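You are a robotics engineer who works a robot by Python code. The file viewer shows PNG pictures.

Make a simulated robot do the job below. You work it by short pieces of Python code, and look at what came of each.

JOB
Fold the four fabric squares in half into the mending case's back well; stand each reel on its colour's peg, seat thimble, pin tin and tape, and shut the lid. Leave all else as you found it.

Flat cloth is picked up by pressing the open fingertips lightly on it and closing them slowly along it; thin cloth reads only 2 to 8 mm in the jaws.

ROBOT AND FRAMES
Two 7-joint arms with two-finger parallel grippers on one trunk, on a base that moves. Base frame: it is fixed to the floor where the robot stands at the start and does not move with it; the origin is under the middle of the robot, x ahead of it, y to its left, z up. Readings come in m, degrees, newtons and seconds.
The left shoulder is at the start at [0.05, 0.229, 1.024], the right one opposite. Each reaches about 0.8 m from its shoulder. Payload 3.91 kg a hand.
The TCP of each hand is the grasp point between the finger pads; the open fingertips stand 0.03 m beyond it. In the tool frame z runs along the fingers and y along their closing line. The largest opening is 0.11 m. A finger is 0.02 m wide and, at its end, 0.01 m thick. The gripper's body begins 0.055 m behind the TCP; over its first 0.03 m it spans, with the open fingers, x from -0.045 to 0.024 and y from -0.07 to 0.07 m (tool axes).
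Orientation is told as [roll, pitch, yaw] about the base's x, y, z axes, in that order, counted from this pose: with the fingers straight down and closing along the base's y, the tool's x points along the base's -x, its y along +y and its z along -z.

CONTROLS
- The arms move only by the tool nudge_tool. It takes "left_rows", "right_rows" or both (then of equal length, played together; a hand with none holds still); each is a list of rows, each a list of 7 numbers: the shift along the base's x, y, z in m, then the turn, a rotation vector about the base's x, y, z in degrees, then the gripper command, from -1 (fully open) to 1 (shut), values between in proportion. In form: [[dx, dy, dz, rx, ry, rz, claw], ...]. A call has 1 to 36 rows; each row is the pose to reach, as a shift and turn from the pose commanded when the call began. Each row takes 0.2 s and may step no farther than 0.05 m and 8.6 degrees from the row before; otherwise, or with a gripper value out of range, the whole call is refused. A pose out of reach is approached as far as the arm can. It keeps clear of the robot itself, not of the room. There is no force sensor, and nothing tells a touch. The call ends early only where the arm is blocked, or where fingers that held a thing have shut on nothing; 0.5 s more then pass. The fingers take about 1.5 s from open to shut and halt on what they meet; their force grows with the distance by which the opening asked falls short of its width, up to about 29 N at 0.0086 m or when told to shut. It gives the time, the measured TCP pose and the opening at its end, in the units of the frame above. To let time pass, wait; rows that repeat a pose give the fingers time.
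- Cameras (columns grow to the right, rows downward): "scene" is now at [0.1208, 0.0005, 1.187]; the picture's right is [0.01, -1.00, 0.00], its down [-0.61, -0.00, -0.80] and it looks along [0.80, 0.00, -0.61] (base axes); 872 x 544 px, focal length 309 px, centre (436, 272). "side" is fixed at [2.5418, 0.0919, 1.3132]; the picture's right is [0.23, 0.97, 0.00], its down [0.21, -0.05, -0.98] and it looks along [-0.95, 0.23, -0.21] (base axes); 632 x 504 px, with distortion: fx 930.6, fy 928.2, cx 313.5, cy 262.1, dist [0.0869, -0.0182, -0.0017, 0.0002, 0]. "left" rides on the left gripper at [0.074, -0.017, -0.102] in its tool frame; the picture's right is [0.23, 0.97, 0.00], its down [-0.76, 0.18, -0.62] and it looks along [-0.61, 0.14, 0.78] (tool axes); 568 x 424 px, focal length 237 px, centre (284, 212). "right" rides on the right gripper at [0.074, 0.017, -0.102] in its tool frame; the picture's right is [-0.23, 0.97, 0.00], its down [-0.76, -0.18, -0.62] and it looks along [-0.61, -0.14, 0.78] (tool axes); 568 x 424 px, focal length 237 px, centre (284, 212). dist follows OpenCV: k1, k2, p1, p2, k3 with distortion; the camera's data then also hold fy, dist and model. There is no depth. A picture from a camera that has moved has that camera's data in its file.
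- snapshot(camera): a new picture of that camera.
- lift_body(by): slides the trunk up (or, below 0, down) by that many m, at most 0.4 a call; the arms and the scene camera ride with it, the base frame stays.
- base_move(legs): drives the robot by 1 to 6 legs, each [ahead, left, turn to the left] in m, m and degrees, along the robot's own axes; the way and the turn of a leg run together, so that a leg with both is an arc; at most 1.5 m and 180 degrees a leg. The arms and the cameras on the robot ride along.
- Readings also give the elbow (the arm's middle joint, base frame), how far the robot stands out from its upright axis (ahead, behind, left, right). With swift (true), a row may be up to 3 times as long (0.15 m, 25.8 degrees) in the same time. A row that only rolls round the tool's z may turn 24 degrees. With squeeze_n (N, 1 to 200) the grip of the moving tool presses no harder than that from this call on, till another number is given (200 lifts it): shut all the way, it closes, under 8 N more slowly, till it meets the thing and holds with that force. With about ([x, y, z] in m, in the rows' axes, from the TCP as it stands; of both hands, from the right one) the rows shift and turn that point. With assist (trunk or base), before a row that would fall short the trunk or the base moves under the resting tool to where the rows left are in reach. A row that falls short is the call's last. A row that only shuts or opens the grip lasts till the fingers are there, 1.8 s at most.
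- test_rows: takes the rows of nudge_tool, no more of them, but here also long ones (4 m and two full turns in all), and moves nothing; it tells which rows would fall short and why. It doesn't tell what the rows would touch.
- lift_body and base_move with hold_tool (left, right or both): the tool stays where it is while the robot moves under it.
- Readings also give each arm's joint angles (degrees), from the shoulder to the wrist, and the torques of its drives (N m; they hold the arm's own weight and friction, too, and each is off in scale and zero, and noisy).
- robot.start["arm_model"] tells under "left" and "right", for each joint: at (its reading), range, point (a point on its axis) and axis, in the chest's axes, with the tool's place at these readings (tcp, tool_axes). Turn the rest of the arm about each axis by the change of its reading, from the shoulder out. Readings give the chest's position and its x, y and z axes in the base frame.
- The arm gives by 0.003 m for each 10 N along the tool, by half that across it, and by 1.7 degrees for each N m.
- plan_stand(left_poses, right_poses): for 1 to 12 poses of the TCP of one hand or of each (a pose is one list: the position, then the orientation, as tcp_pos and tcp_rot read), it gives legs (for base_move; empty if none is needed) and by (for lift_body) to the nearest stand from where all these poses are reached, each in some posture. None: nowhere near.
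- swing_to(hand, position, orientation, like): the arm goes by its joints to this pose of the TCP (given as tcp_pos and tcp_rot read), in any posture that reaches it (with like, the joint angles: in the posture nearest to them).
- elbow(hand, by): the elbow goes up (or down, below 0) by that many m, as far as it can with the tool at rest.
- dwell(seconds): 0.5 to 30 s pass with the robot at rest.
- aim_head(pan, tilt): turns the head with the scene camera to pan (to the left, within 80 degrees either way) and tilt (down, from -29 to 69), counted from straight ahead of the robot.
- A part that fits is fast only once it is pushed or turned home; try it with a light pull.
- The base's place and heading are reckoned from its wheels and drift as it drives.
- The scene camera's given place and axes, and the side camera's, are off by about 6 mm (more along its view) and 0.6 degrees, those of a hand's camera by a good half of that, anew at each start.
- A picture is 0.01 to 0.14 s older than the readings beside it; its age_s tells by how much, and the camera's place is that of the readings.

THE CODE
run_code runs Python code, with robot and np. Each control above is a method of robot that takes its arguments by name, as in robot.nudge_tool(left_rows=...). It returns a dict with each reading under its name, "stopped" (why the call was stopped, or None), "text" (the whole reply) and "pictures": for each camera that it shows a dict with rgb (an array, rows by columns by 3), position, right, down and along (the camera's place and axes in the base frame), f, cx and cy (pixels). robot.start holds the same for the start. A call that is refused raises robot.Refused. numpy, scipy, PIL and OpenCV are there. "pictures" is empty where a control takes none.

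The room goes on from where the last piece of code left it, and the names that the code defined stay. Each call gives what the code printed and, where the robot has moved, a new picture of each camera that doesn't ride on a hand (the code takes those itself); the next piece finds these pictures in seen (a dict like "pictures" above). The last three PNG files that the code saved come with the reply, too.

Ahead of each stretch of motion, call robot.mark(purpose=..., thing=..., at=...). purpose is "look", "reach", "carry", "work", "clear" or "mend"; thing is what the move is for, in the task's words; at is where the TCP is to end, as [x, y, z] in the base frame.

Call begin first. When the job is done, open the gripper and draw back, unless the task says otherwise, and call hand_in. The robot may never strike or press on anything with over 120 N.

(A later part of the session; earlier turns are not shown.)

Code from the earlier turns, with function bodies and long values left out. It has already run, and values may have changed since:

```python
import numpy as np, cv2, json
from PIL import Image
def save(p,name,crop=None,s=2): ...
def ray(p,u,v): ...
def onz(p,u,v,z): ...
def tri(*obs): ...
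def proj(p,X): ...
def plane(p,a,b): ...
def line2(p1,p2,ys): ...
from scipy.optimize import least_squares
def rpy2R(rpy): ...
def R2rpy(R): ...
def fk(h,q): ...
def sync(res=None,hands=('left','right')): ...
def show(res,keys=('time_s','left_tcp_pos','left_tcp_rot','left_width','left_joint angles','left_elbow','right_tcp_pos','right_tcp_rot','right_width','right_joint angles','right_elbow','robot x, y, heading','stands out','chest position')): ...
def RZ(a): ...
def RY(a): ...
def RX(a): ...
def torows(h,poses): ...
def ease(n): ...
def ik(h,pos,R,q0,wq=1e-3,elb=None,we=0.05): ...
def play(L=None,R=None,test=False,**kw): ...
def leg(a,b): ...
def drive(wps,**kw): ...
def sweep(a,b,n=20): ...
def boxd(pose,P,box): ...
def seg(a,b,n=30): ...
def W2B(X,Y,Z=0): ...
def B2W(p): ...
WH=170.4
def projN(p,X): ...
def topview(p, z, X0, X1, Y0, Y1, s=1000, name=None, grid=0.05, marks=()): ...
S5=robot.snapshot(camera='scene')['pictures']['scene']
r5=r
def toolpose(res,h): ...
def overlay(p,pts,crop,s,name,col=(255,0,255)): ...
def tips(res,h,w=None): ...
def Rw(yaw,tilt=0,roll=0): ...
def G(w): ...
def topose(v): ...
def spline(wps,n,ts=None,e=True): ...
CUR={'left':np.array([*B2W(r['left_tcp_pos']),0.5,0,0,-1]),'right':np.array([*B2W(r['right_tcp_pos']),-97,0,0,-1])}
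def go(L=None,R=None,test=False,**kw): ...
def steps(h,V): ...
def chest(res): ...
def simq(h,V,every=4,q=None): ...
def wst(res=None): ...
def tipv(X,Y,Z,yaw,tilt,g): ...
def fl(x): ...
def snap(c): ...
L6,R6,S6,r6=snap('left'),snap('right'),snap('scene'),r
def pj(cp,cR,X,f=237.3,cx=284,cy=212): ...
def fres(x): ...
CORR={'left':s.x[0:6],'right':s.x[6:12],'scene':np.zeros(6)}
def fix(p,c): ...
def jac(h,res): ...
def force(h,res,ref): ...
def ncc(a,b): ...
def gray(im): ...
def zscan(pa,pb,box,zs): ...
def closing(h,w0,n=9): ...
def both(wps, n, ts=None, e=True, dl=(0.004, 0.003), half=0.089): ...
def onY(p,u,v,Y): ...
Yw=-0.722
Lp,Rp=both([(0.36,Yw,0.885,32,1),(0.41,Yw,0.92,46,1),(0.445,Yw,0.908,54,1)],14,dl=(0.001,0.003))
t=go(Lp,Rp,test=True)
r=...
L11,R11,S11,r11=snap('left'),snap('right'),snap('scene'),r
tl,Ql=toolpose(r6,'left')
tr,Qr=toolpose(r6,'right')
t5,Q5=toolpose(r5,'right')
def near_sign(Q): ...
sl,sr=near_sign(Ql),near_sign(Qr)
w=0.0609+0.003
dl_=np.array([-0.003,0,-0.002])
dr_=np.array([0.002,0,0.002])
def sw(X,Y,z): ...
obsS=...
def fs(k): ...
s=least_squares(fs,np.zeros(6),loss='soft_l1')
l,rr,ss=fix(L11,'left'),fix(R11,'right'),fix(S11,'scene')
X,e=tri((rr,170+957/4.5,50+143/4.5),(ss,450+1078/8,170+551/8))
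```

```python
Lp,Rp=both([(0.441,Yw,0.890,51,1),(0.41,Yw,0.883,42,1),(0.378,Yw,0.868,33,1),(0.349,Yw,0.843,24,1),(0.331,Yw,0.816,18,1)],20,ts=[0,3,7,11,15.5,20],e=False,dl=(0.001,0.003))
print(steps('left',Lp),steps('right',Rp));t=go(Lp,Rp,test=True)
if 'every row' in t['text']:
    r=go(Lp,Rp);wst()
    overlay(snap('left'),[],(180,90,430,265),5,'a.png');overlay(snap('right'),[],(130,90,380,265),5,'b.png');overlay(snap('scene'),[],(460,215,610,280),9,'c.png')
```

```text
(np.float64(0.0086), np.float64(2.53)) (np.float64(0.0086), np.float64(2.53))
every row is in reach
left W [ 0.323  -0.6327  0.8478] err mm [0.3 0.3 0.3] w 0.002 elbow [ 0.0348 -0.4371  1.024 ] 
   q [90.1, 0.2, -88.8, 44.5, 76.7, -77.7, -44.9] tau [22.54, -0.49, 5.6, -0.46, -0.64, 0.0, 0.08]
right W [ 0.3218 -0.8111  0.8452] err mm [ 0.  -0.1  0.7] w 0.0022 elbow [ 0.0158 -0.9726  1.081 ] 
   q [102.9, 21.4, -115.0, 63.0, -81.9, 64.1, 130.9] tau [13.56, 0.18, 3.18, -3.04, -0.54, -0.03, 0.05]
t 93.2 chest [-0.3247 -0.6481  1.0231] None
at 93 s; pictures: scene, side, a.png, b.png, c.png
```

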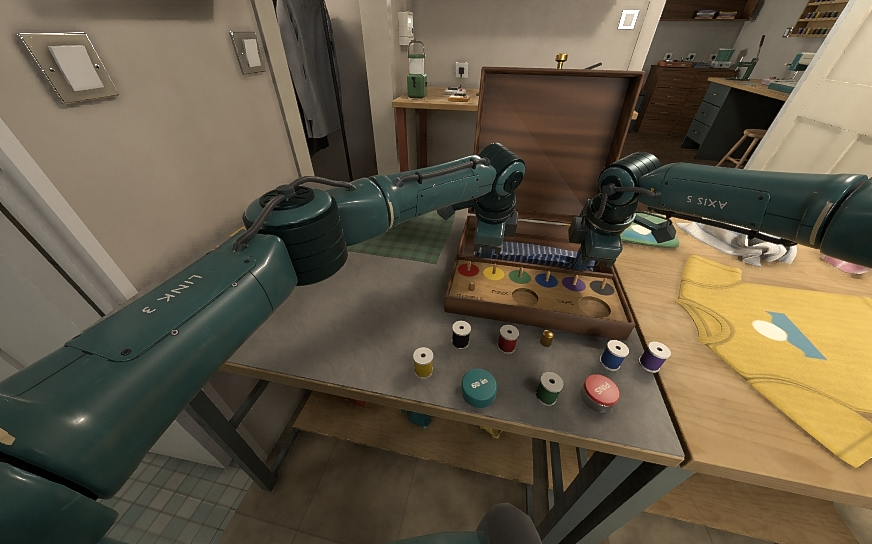

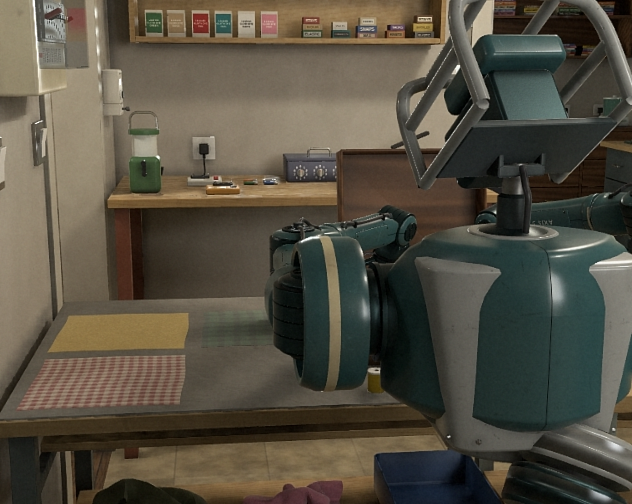

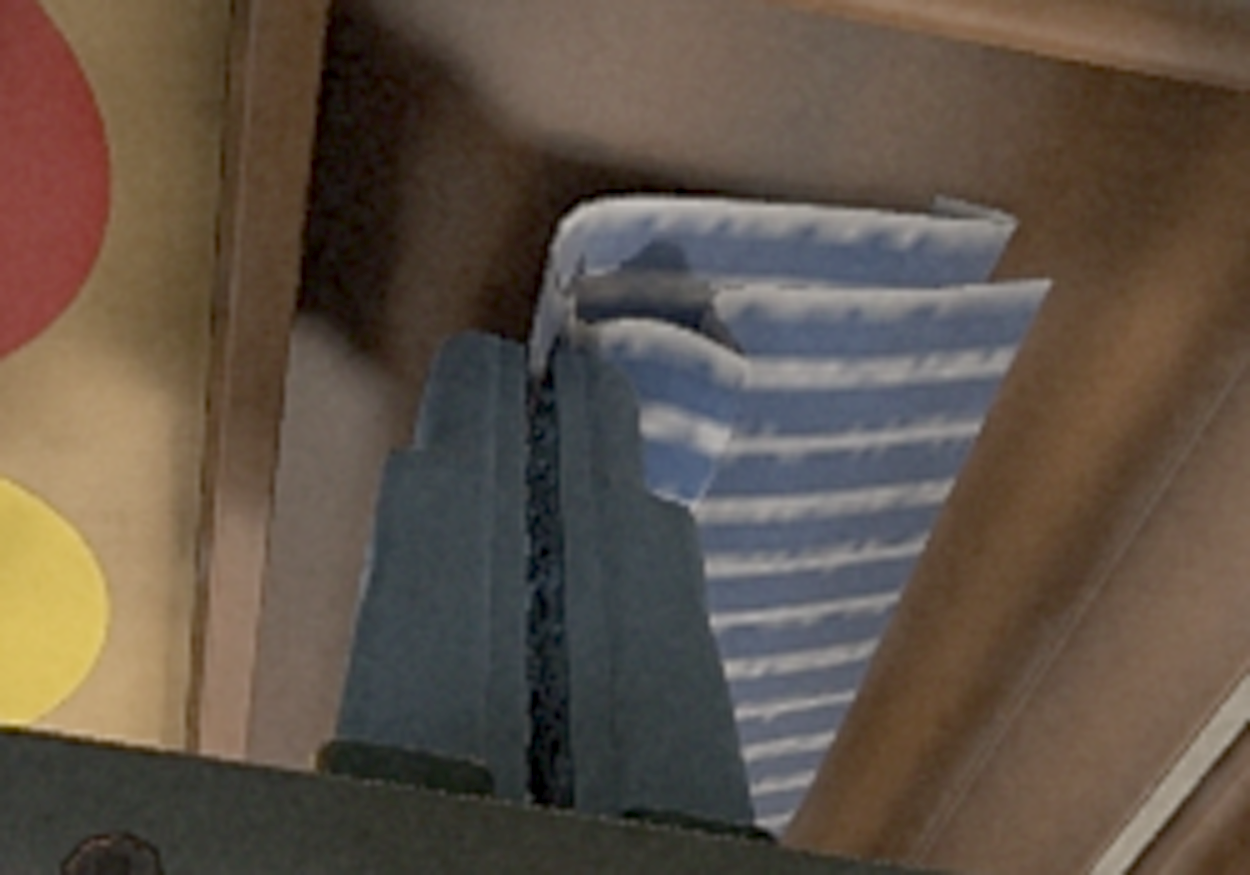

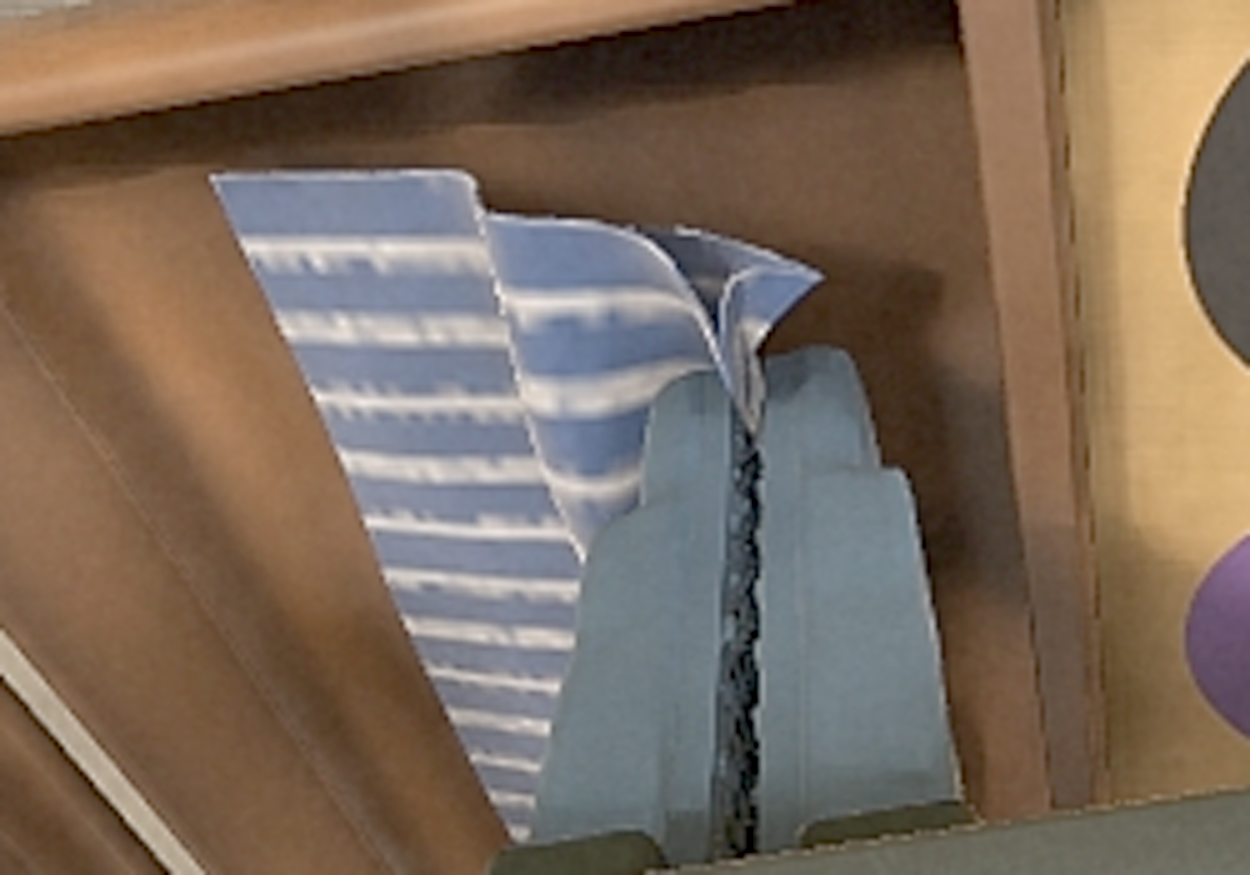

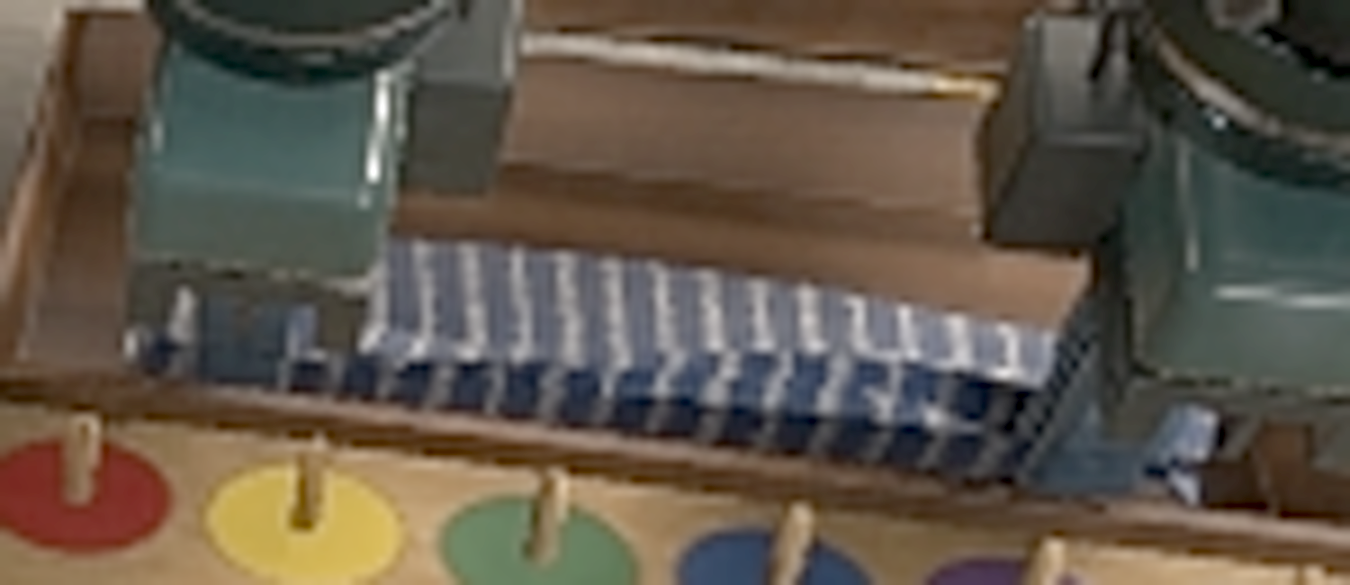

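```python
robot.mark(purpose='clear',thing='blue fabric square',at=fl(W2B(0.29,-0.633,0.93)))
L1,R1=both([(0.336,Yw,0.817,18,G(0.02))],1,dl=(0.001,0.003))
L1=L1+[L1[-1].copy()]*2;R1=R1+[R1[-1].copy()]*2
sv=dict(CUR);CUR['left'],CUR['right']=L1[-1],R1[-1]
L2,R2=both([(0.327,Yw,0.85,18,G(0.02)),(0.32,Yw,0.90,18,G(0.03))],7,dl=(0.001,0.003))
CUR.update(sv)
r=go(L1+L2,R1+R2);wst()
L12,R12,S12,r12=snap('left'),snap('right'),snap('scene'),r
overlay(L12,[],(180,40,430,265),5,'a.png');overlay(R12,[],(130,40,380,265),5,'b.png');overlay(S12,[],(460,215,610,280),9,'c.png')
```

```text
left W [ 0.3117 -0.6332  0.9312] err mm [-0.1 -0.2 -0.3] w 0.0301 elbow [ 0.0322 -0.4333  1.0681] 
   q [98.1, 0.9, -86.8, 46.5, 80.7, -85.3, -44.5] tau [22.55, -1.18, 6.54, -0.49, -0.36, 0.21, 0.01]
right W [ 0.3104 -0.8118  0.9284] err mm [-0.3 -0.8 -0.1] w 0.0301 elbow [ 0.0029 -0.9801  1.1191] 
   q [110.5, 23.0, -111.6, 64.7, -78.7, 72.4, 129.8] tau [13.31, -1.7, 3.81, -3.25, -0.25, -0.15, -0.06]
t 95.6 chest [-0.3247 -0.6481  1.0233] None
at 96 s; pictures: scene, side, a.png, b.png, c.png
```

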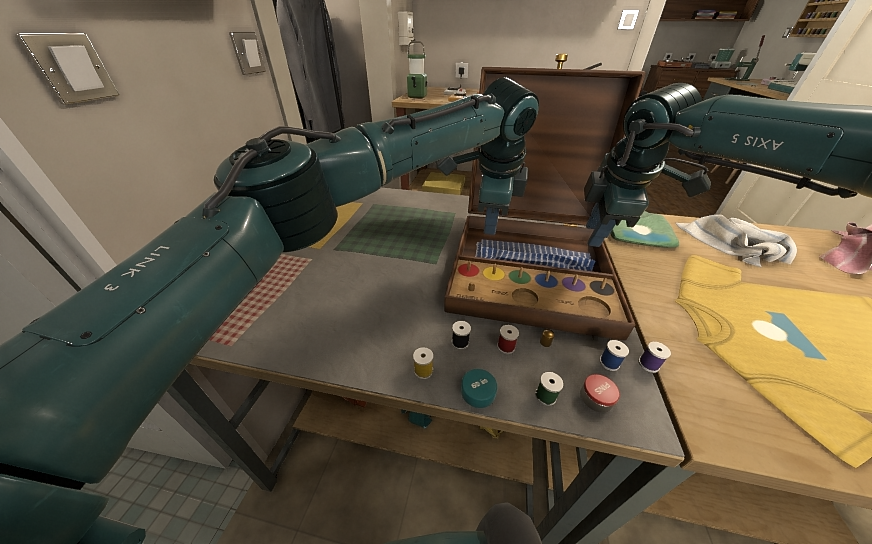

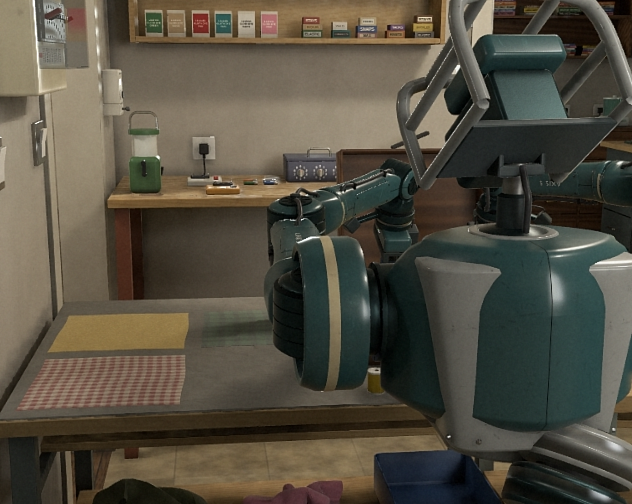

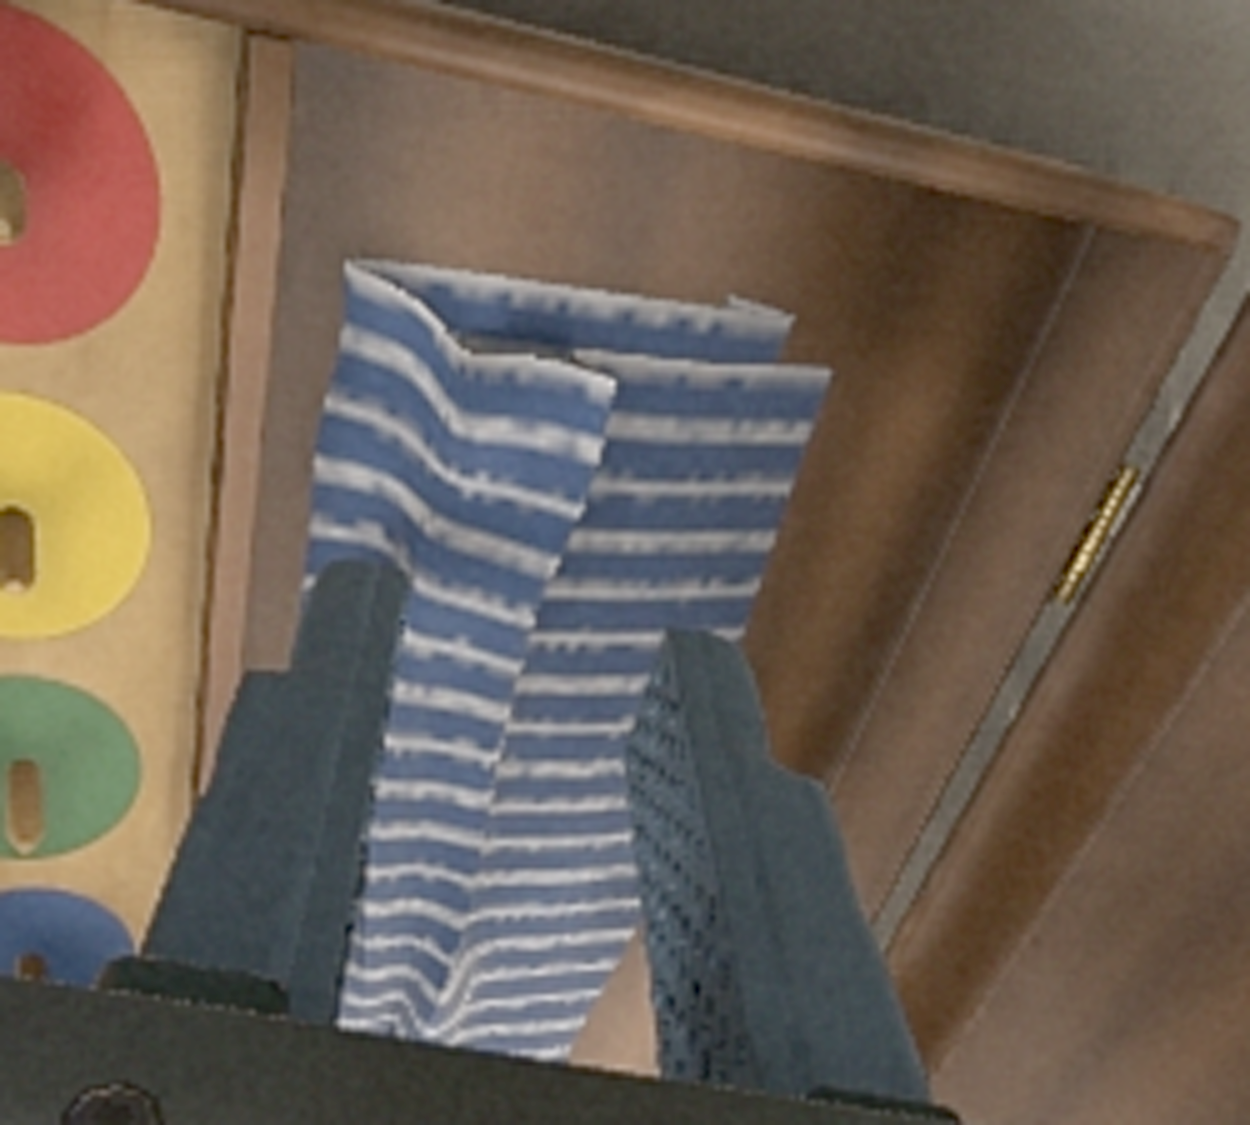

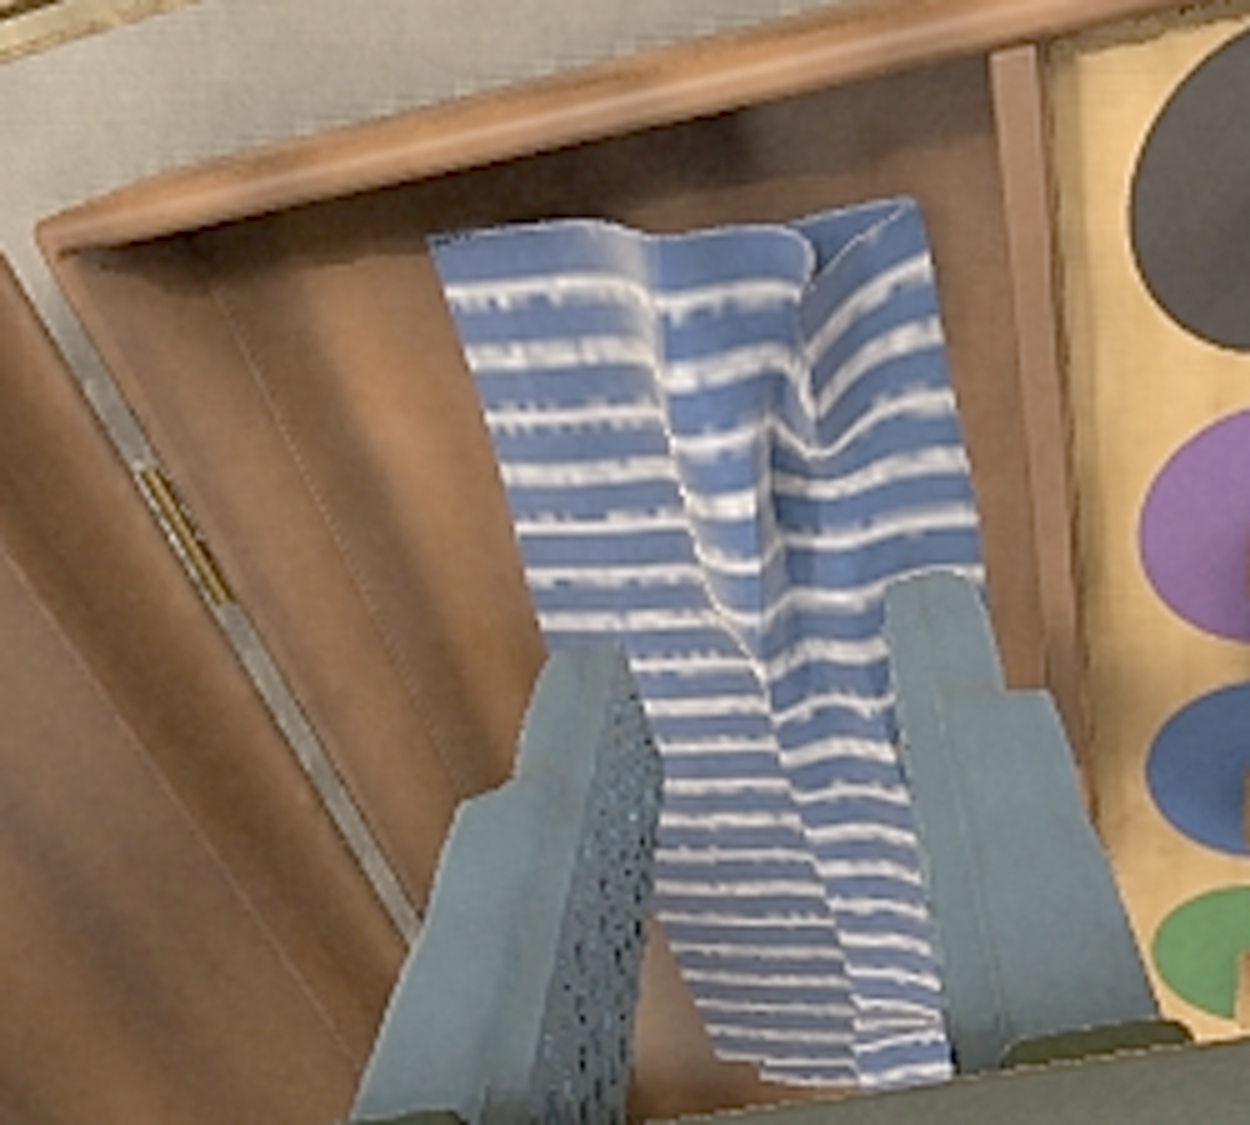

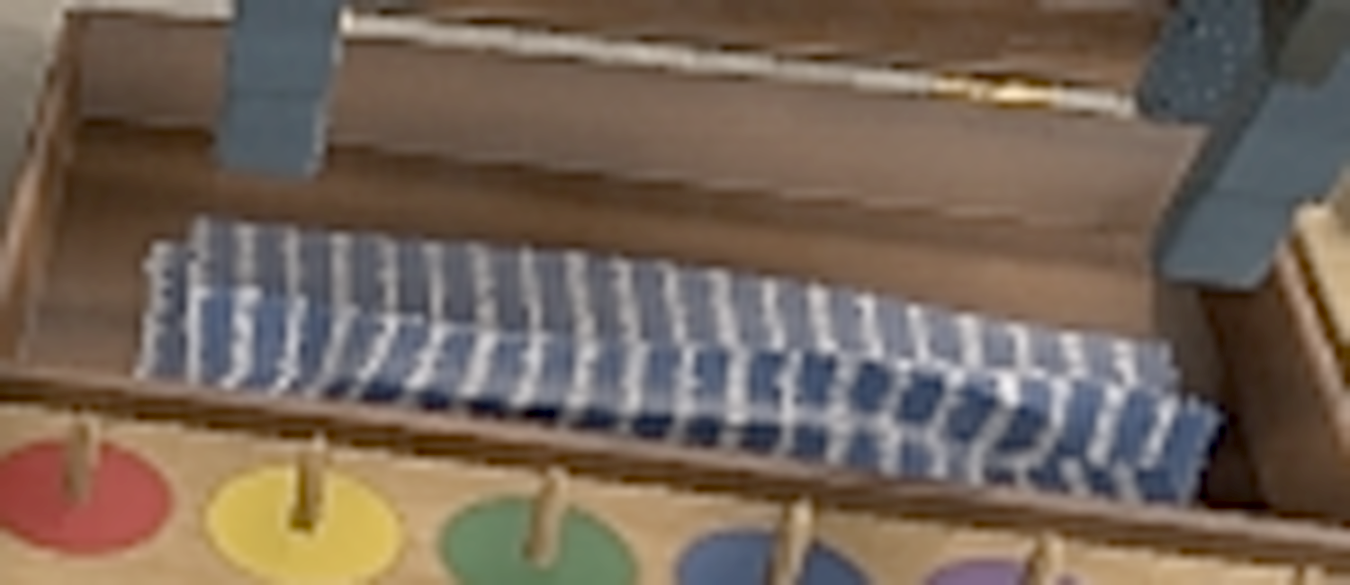

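```python
def wellview(l,rr,z,name,s=3500):
    A=topview(fix(l,'left'),z+0.003,0.27,0.48,-0.89,-0.56,s,grid=0);B=topview(fix(rr,'right'),z,0.27,0.48,-0.89,-0.56,s,grid=0)
    n=A.shape[1]//2;im=np.concatenate([A[:,:n],B[:,n:]],1);im=(255*(im/255.)**0.7).astype(np.uint8).copy()
    for x in np.arange(0.28,0.48,0.02):
        v=int((0.48-x)*s);cv2.putText(im,'%.2f'%x,(0,v+4),0,0.45,(255,255,0),1)
        for y in np.arange(-0.88,-0.56,0.02): cv2.drawMarker(im,(int((-0.56-y)*s),v),(0,255,255),cv2.MARKER_CROSS,5,1)
    for y in np.arange(-0.88,-0.56,0.04): cv2.putText(im,'%.2f'%y,(int((-0.56-y)*s)-18,12),0,0.45,(255,255,0),1)
    Image.fromarray(im).save(name)
wellview(L12,R12,0.809,'a.png')
```

```text
at 96 s; pictures: a.png
```

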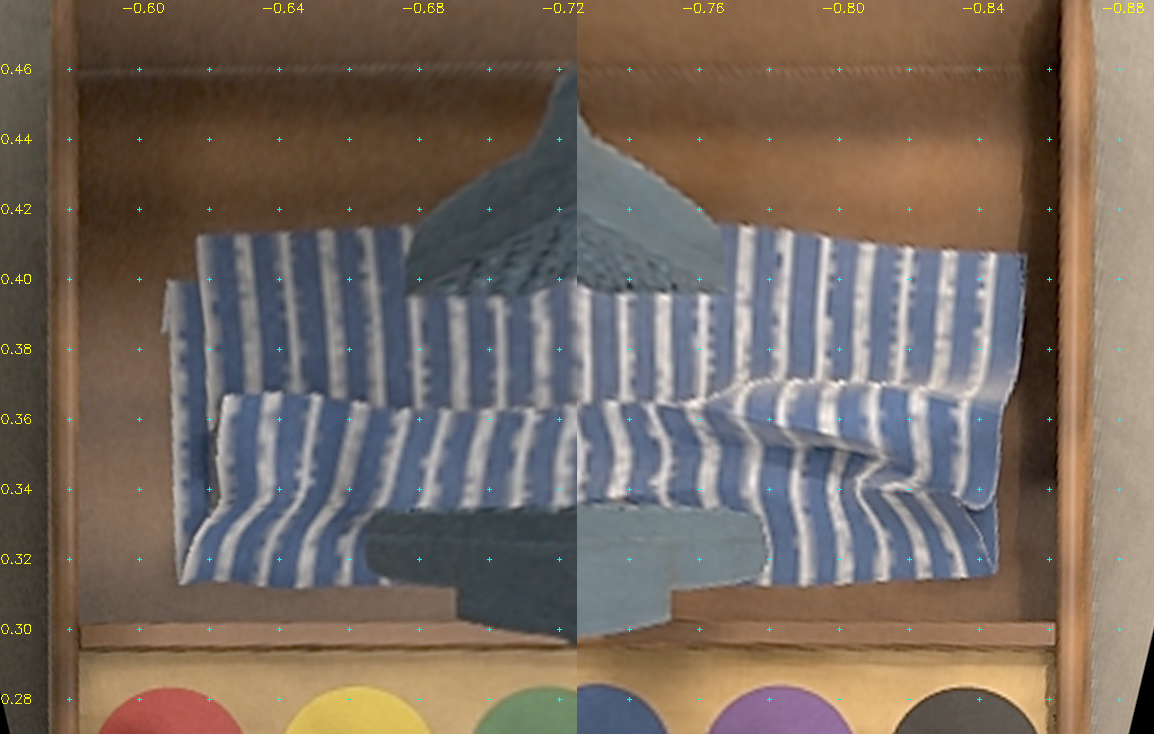

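```python
print(B2W(onz(fix(L6,'left'),479,109.5,0.8028)),B2W(onz(fix(L6,'left'),97,0,0.8028)))
gO=G(0.10)
Lp=spline([CUR['left'],[0.25,-0.50,0.945,-90,8,0,G(0.06)],[0.165,-0.27,0.885,-90,0,0,gO],[0.156,-0.236,0.85,-90,0,0,gO],[0.156,-0.236,0.8312,-90,0,0,gO]],20,ts=[0,5,12,15.5,19])
Rp=spline([CUR['right'],[0.17,-0.72,0.94,-270,0,0,G(0.034)]],20)
print(steps('left',Lp),steps('right',Rp));t=go(Lp,Rp,test=True)
if 'every row' in t['text']:
    robot.mark(purpose='reach',thing='red fabric square',at=fl(W2B(*Lp[-1][:3])))
    r=go(Lp,Rp);wst()
    save(snap('left'),'a.png')
```

```text
[ 0.2732 -0.2603  0.8028] [ 0.0328 -0.258   0.8028]
(np.float64(0.0501), np.float64(1.82)) (np.float64(0.0105), np.float64(1.12))
every row is in reach
left W [ 0.156  -0.2355  0.8328] err mm [-0.   0.5  1.6] w 0.0979 elbow [-0.1316 -0.1438  1.0148] 
   q [85.5, 65.9, -84.4, 87.6, 88.2, -91.2, -68.8] tau [12.37, -0.91, 7.06, 0.32, -0.12, 0.19, 0.05]
right W [ 0.1697 -0.7206  0.9402] err mm [-0.3 -0.6  0.2] w 0.033 elbow [-0.0034 -0.9656  1.1479] 
   q [115.8, 20.3, -108.1, 83.5, -65.1, 84.7, 148.4] tau [11.8, 0.16, 4.15, -2.88, -0.17, 0.06, 0.01]
t 100.3 chest [-0.3248 -0.6481  1.0247] None
at 100 s; pictures: scene, side, a.png
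```

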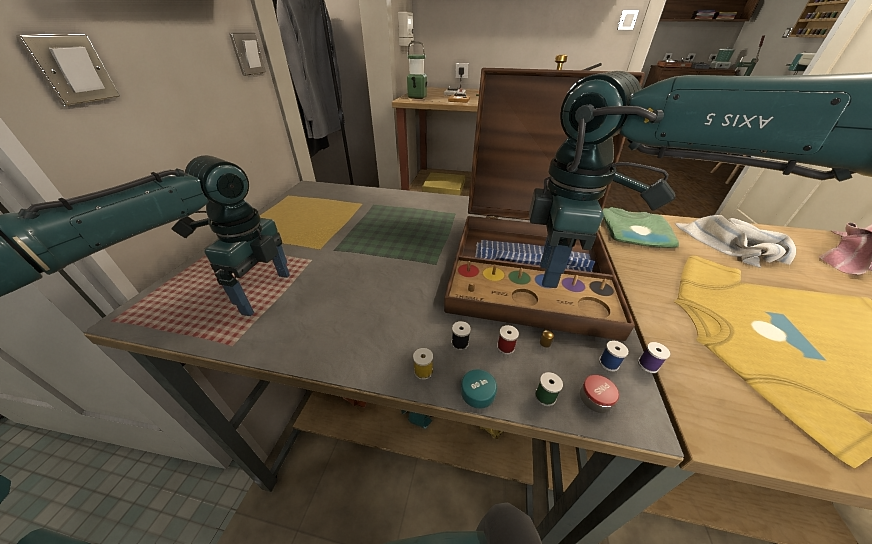

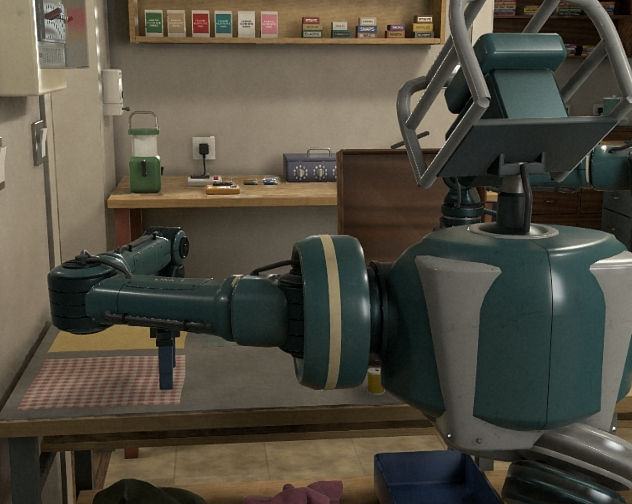

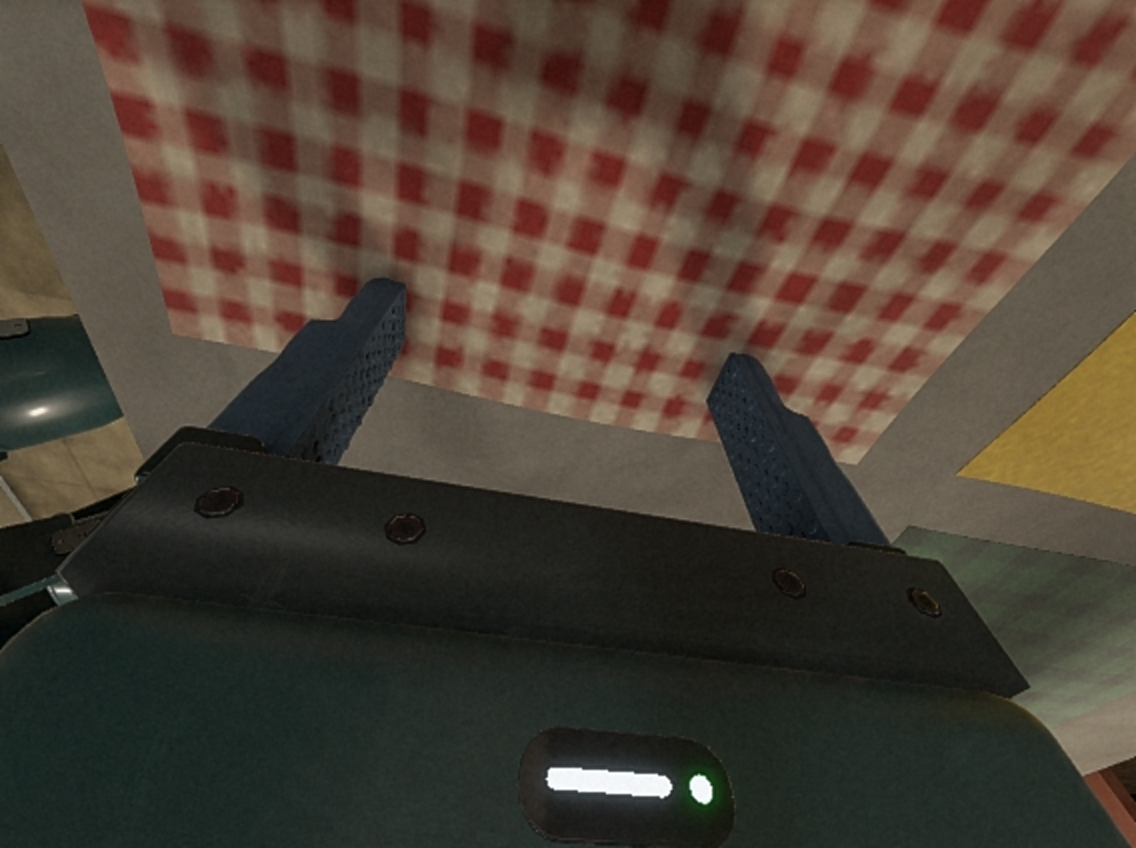

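```python
robot.mark(purpose='carry',thing='red fabric square (slide it clear of the wall)',at=fl(W2B(0.156,-0.501,0.8308)))
Lp=spline([CUR['left'],[0.156,-0.501,0.8308,-90,0,0,gO]],16)
r=go(Lp);wst()
save(snap('left'),'a.png');topview(fix(snap('scene'),'scene'),0.801,-0.03,0.6,-0.65,0.03,1500,'b.png')
```

```text
left W [ 0.1562 -0.4994  0.8329] err mm [0.2 1.6 2.1] w 0.0979 elbow [-0.0138 -0.2515  1.0159] 
   q [88.2, 36.2, -87.7, 95.8, 88.7, -91.4, -30.6] tau [15.0, -1.45, 7.34, 0.37, 0.01, 0.52, 0.04]
right W [ 0.1699 -0.7206  0.9406] err mm [-0.1 -0.6  0.6] w 0.033 elbow [-0.0034 -0.9656  1.1479] 
   q [115.9, 20.3, -108.1, 83.3, -65.0, 84.9, 148.3] tau [11.12, -0.9, 3.94, -3.34, -0.18, 0.0, 0.02]
t 104.1 chest [-0.3247 -0.648   1.0232] None
at 104 s; pictures: scene, side, a.png, b.png
```

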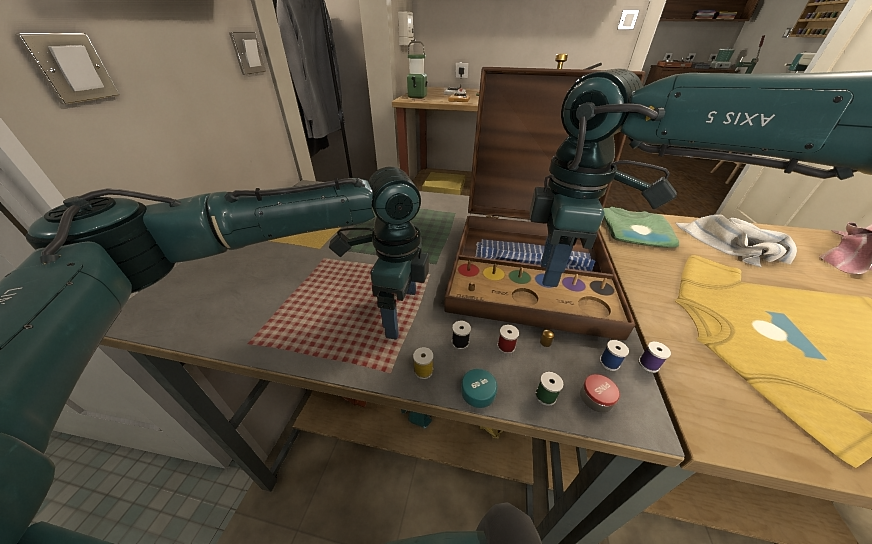

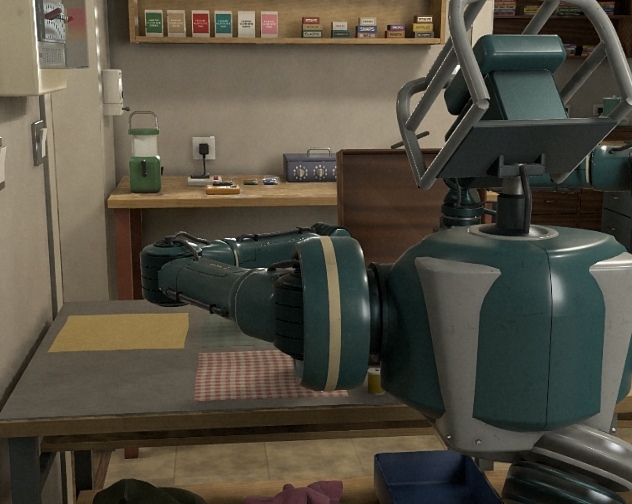

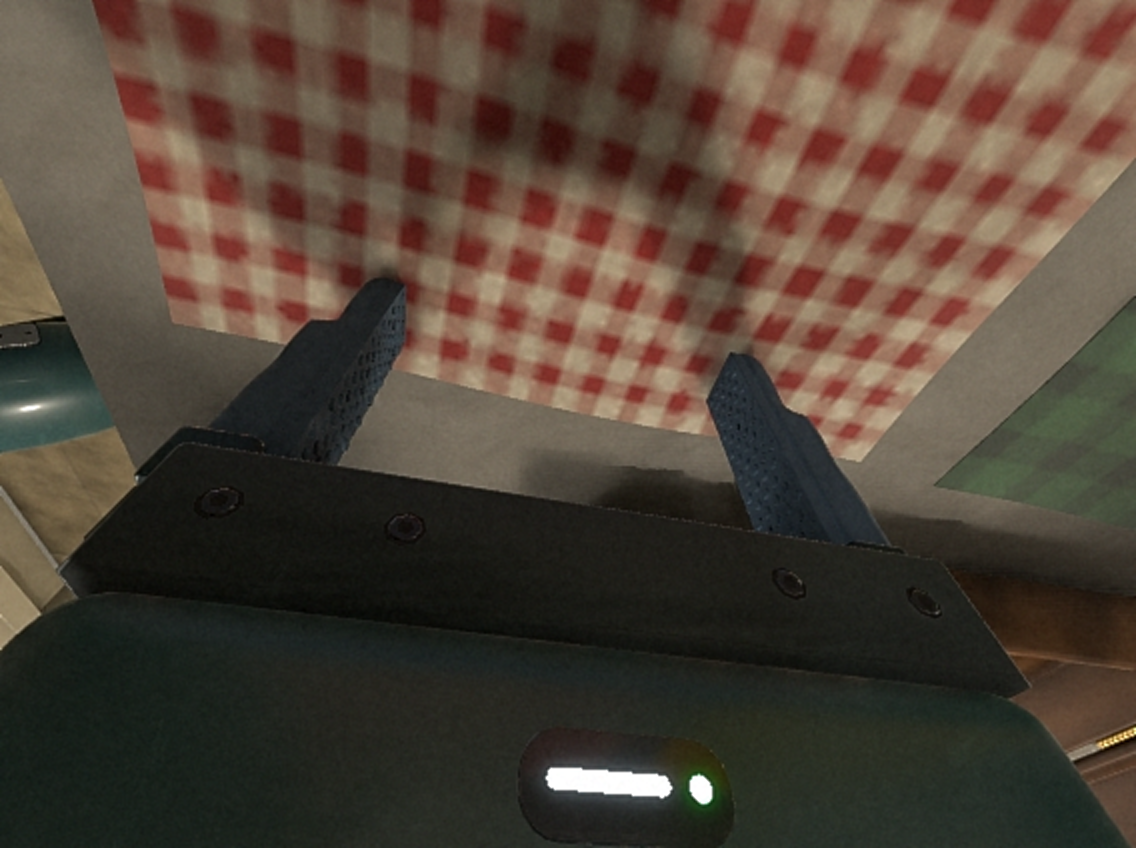

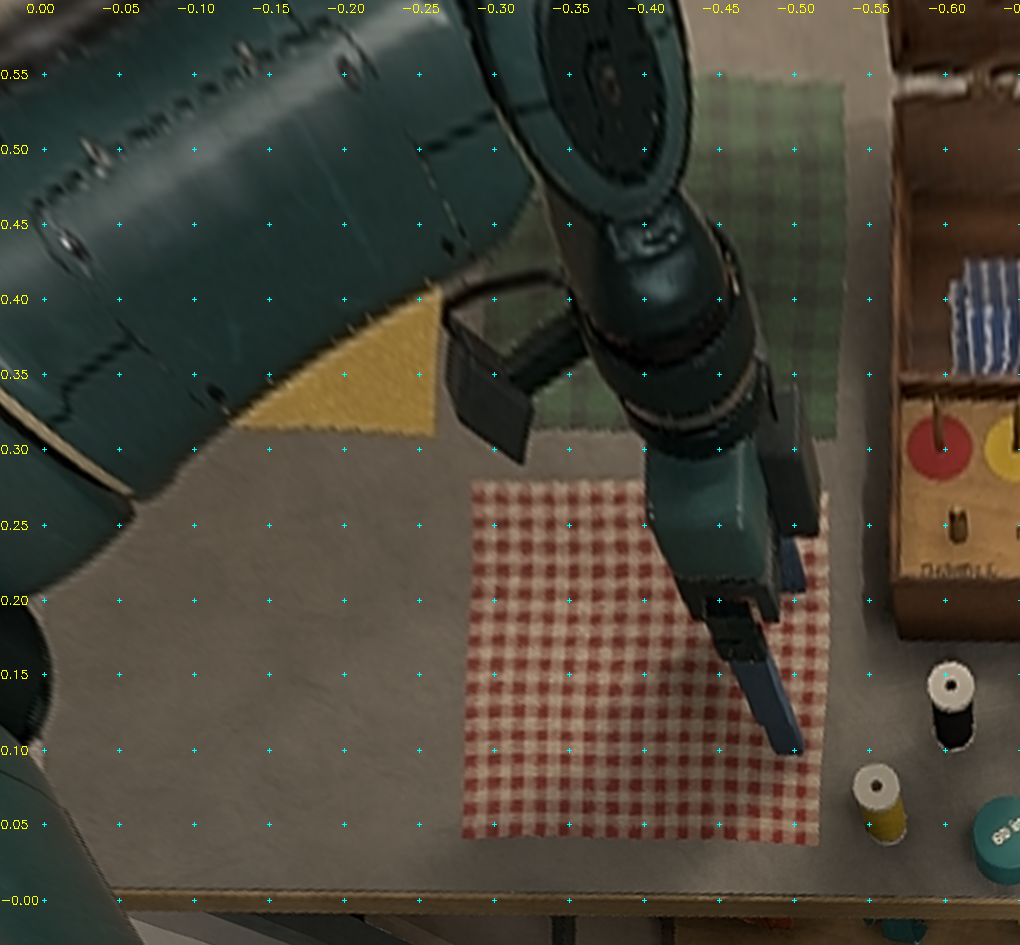

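```python
gs=G(0.034)
Lp=spline([CUR['left'],[0.156,-0.495,0.852,-90,0,0,gO],[0.158,-0.40,0.872,-90,0,0,G(0.06)],[0.159,-0.310,0.862,-90,0,0,gs]],16,ts=[0,3,8,14])
Rp=spline([CUR['right'],[0.168,-0.70,0.94,-270,0,0,gs],[0.156,-0.56,0.915,-270,0,0,gs],[0.153,-0.496,0.858,-270,0,0,gs]],16,ts=[0,3,9,14])
print(steps('left',Lp),steps('right',Rp),min(a[1]-b[1] for a,b in zip(Lp,Rp)));t=go(Lp,Rp,test=True)
if 'every row' in t['text']:
    robot.mark(purpose='reach',thing='red fabric square',at=fl(W2B(*Lp[-1][:3])))
    r=go(Lp,Rp);wst()
    L13,R13=snap('left'),snap('right')
    save(L13,'a.png');save(R13,'b.png')
```

```text
(np.float64(0.0263), np.float64(0.0)) (np.float64(0.0316), np.float64(0.0)) 0.17656257850039003
every row is in reach
left W [ 0.1589 -0.3089  0.8626] err mm [-0.1  1.1  0.6] w 0.0359 elbow [-0.101  -0.1618  1.025 ] 
   q [89.9, 59.6, -84.6, 93.0, 90.4, -95.3, -56.9] tau [15.3, -1.44, 8.61, 0.52, -0.15, 0.01, 0.09]
right W [ 0.1528 -0.4963  0.8584] err mm [-0.2 -0.3  0.4] w 0.033 elbow [ 0.0057 -0.7562  1.0821] 
   q [103.2, -19.2, -108.4, 48.5, -65.3, 81.8, 153.9] tau [11.69, 1.92, 2.71, -2.74, -0.18, -0.03, 0.01]
t 107.9 chest [-0.3245 -0.6481  1.023 ] None
at 108 s; pictures: scene, side, a.png, b.png
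```

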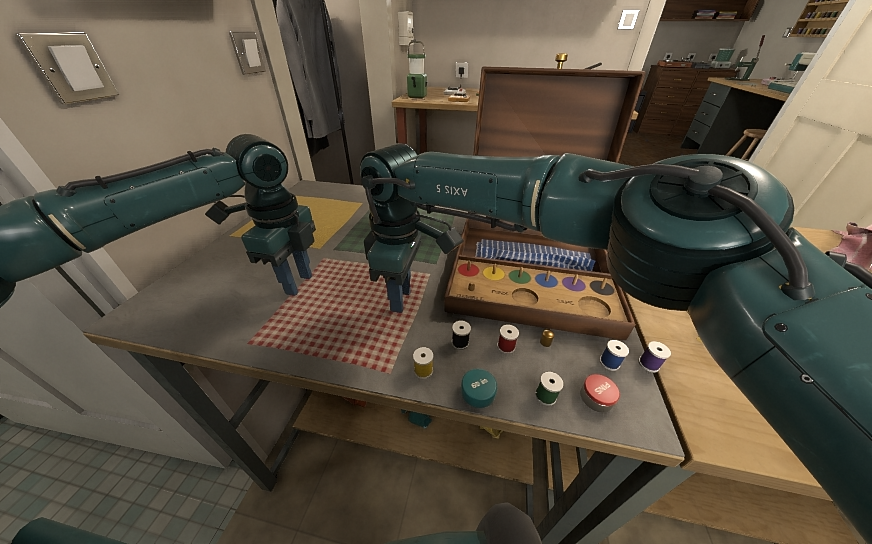

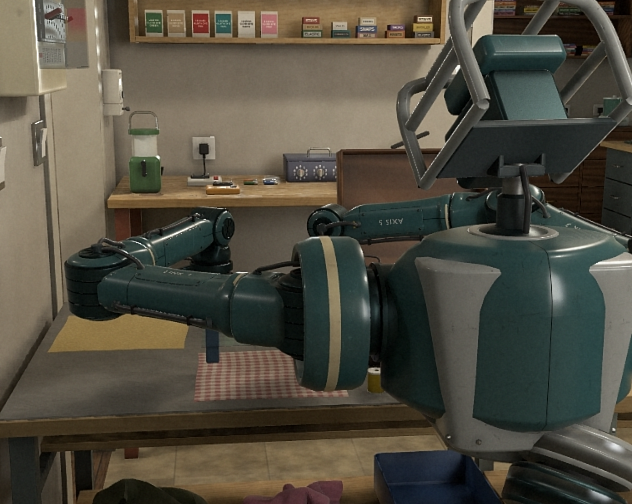

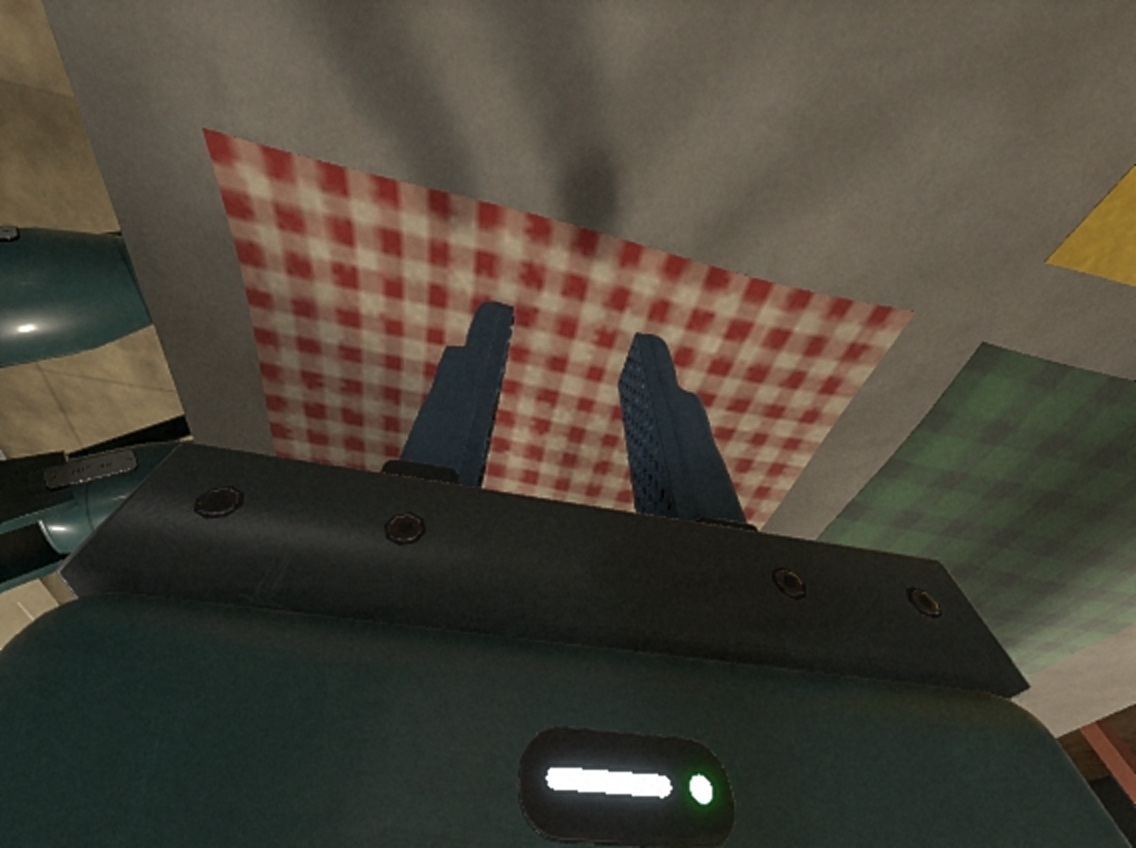

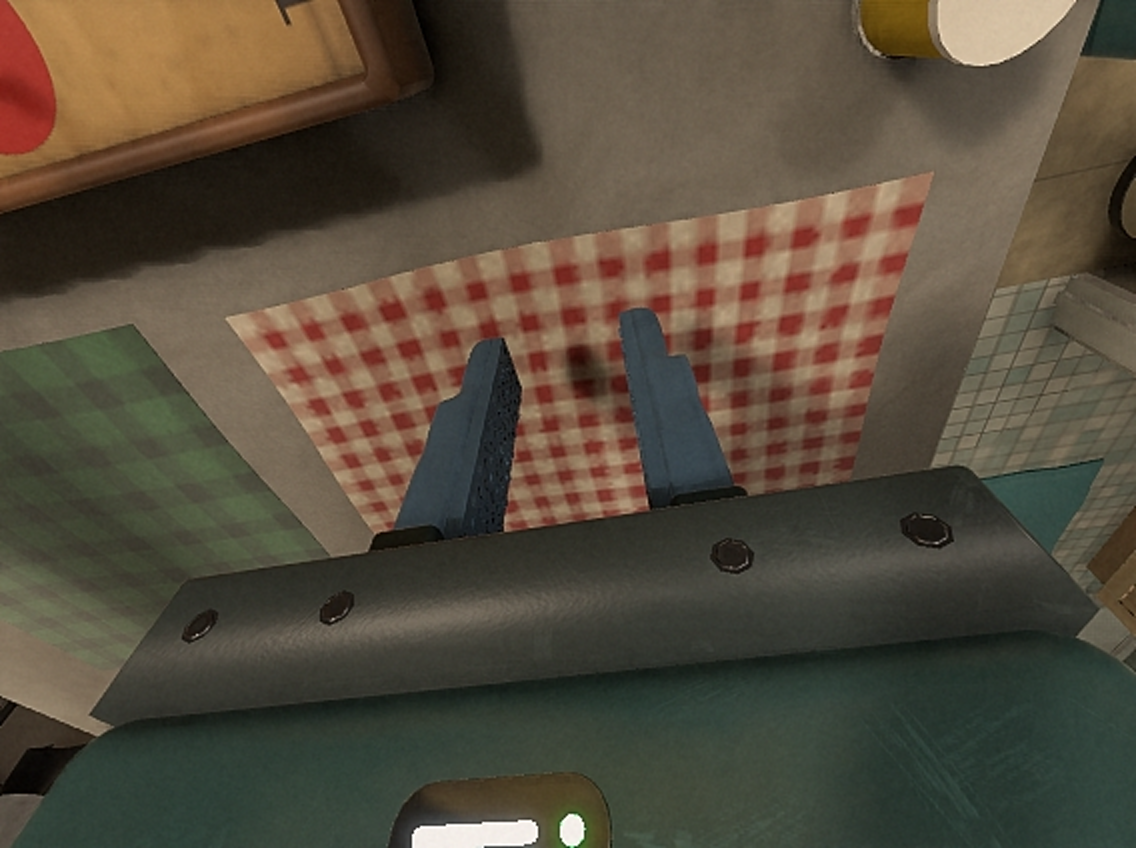

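```python
def mid(p,h,A,B):
    z=0.8028 if h=='left' else 0.7982
    a,b=B2W(onz(fix(p,h),A[0]/2,A[1]/2,z)),B2W(onz(fix(p,h),B[0]/2,B[1]/2,z));print(h,a,b,np.linalg.norm(a-b));return (a+b)/2
mL=mid(L13,'left',(202,127),(914,310));mR=mid(R13,'right',(934,171),(224,318));print(mL,mR)
def pinch(mL,mR,yl,yr,w=0.034):
    global r
    Lp=spline([CUR['left'],[mL[0],yl,0.84,-90,0,0,G(w)],[mL[0],yl,0.8312,-90,0,0,G(w)]],6,ts=[0,1,2])
    Rp=spline([CUR['right'],[mR[0],yr,0.836,-270,0,0,G(w)],[mR[0],yr,0.8265,-270,0,0,G(w)]],6,ts=[0,1,2])
    r=go(Lp,Rp);wst()
pinch(mL,mR,-0.310,-0.495)
```

```text
left [ 0.0422 -0.2788  0.8028] [ 0.2805 -0.2824  0.8028] 0.23832780229745834
right [ 0.0349 -0.5162  0.7982] [ 0.2746 -0.5216  0.7982] 0.23971031850621105
[ 0.1614 -0.2806  0.8028] [ 0.1548 -0.5189  0.7982]
left W [ 0.1618 -0.3096  0.8327] err mm [0.4 0.4 1.5] w 0.033 elbow [-0.101  -0.162   1.0139] 
   q [86.5, 59.3, -85.4, 92.6, 88.3, -91.5, -57.1] tau [13.29, -0.77, 7.31, 0.27, 0.0, 0.02, 0.04]
right W [ 0.1547 -0.4957  0.8279] err mm [-0.  -0.7  1.4] w 0.033 elbow [ 0.0081 -0.7538  1.0659] 
   q [100.0, -19.8, -110.4, 47.9, -66.8, 79.1, 153.8] tau [10.66, 0.45, 1.84, -2.41, -0.2, -0.04, -0.01]
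t 109.5 chest [-0.3248 -0.6483  1.0231] None
at 110 s; pictures: scene, side
```

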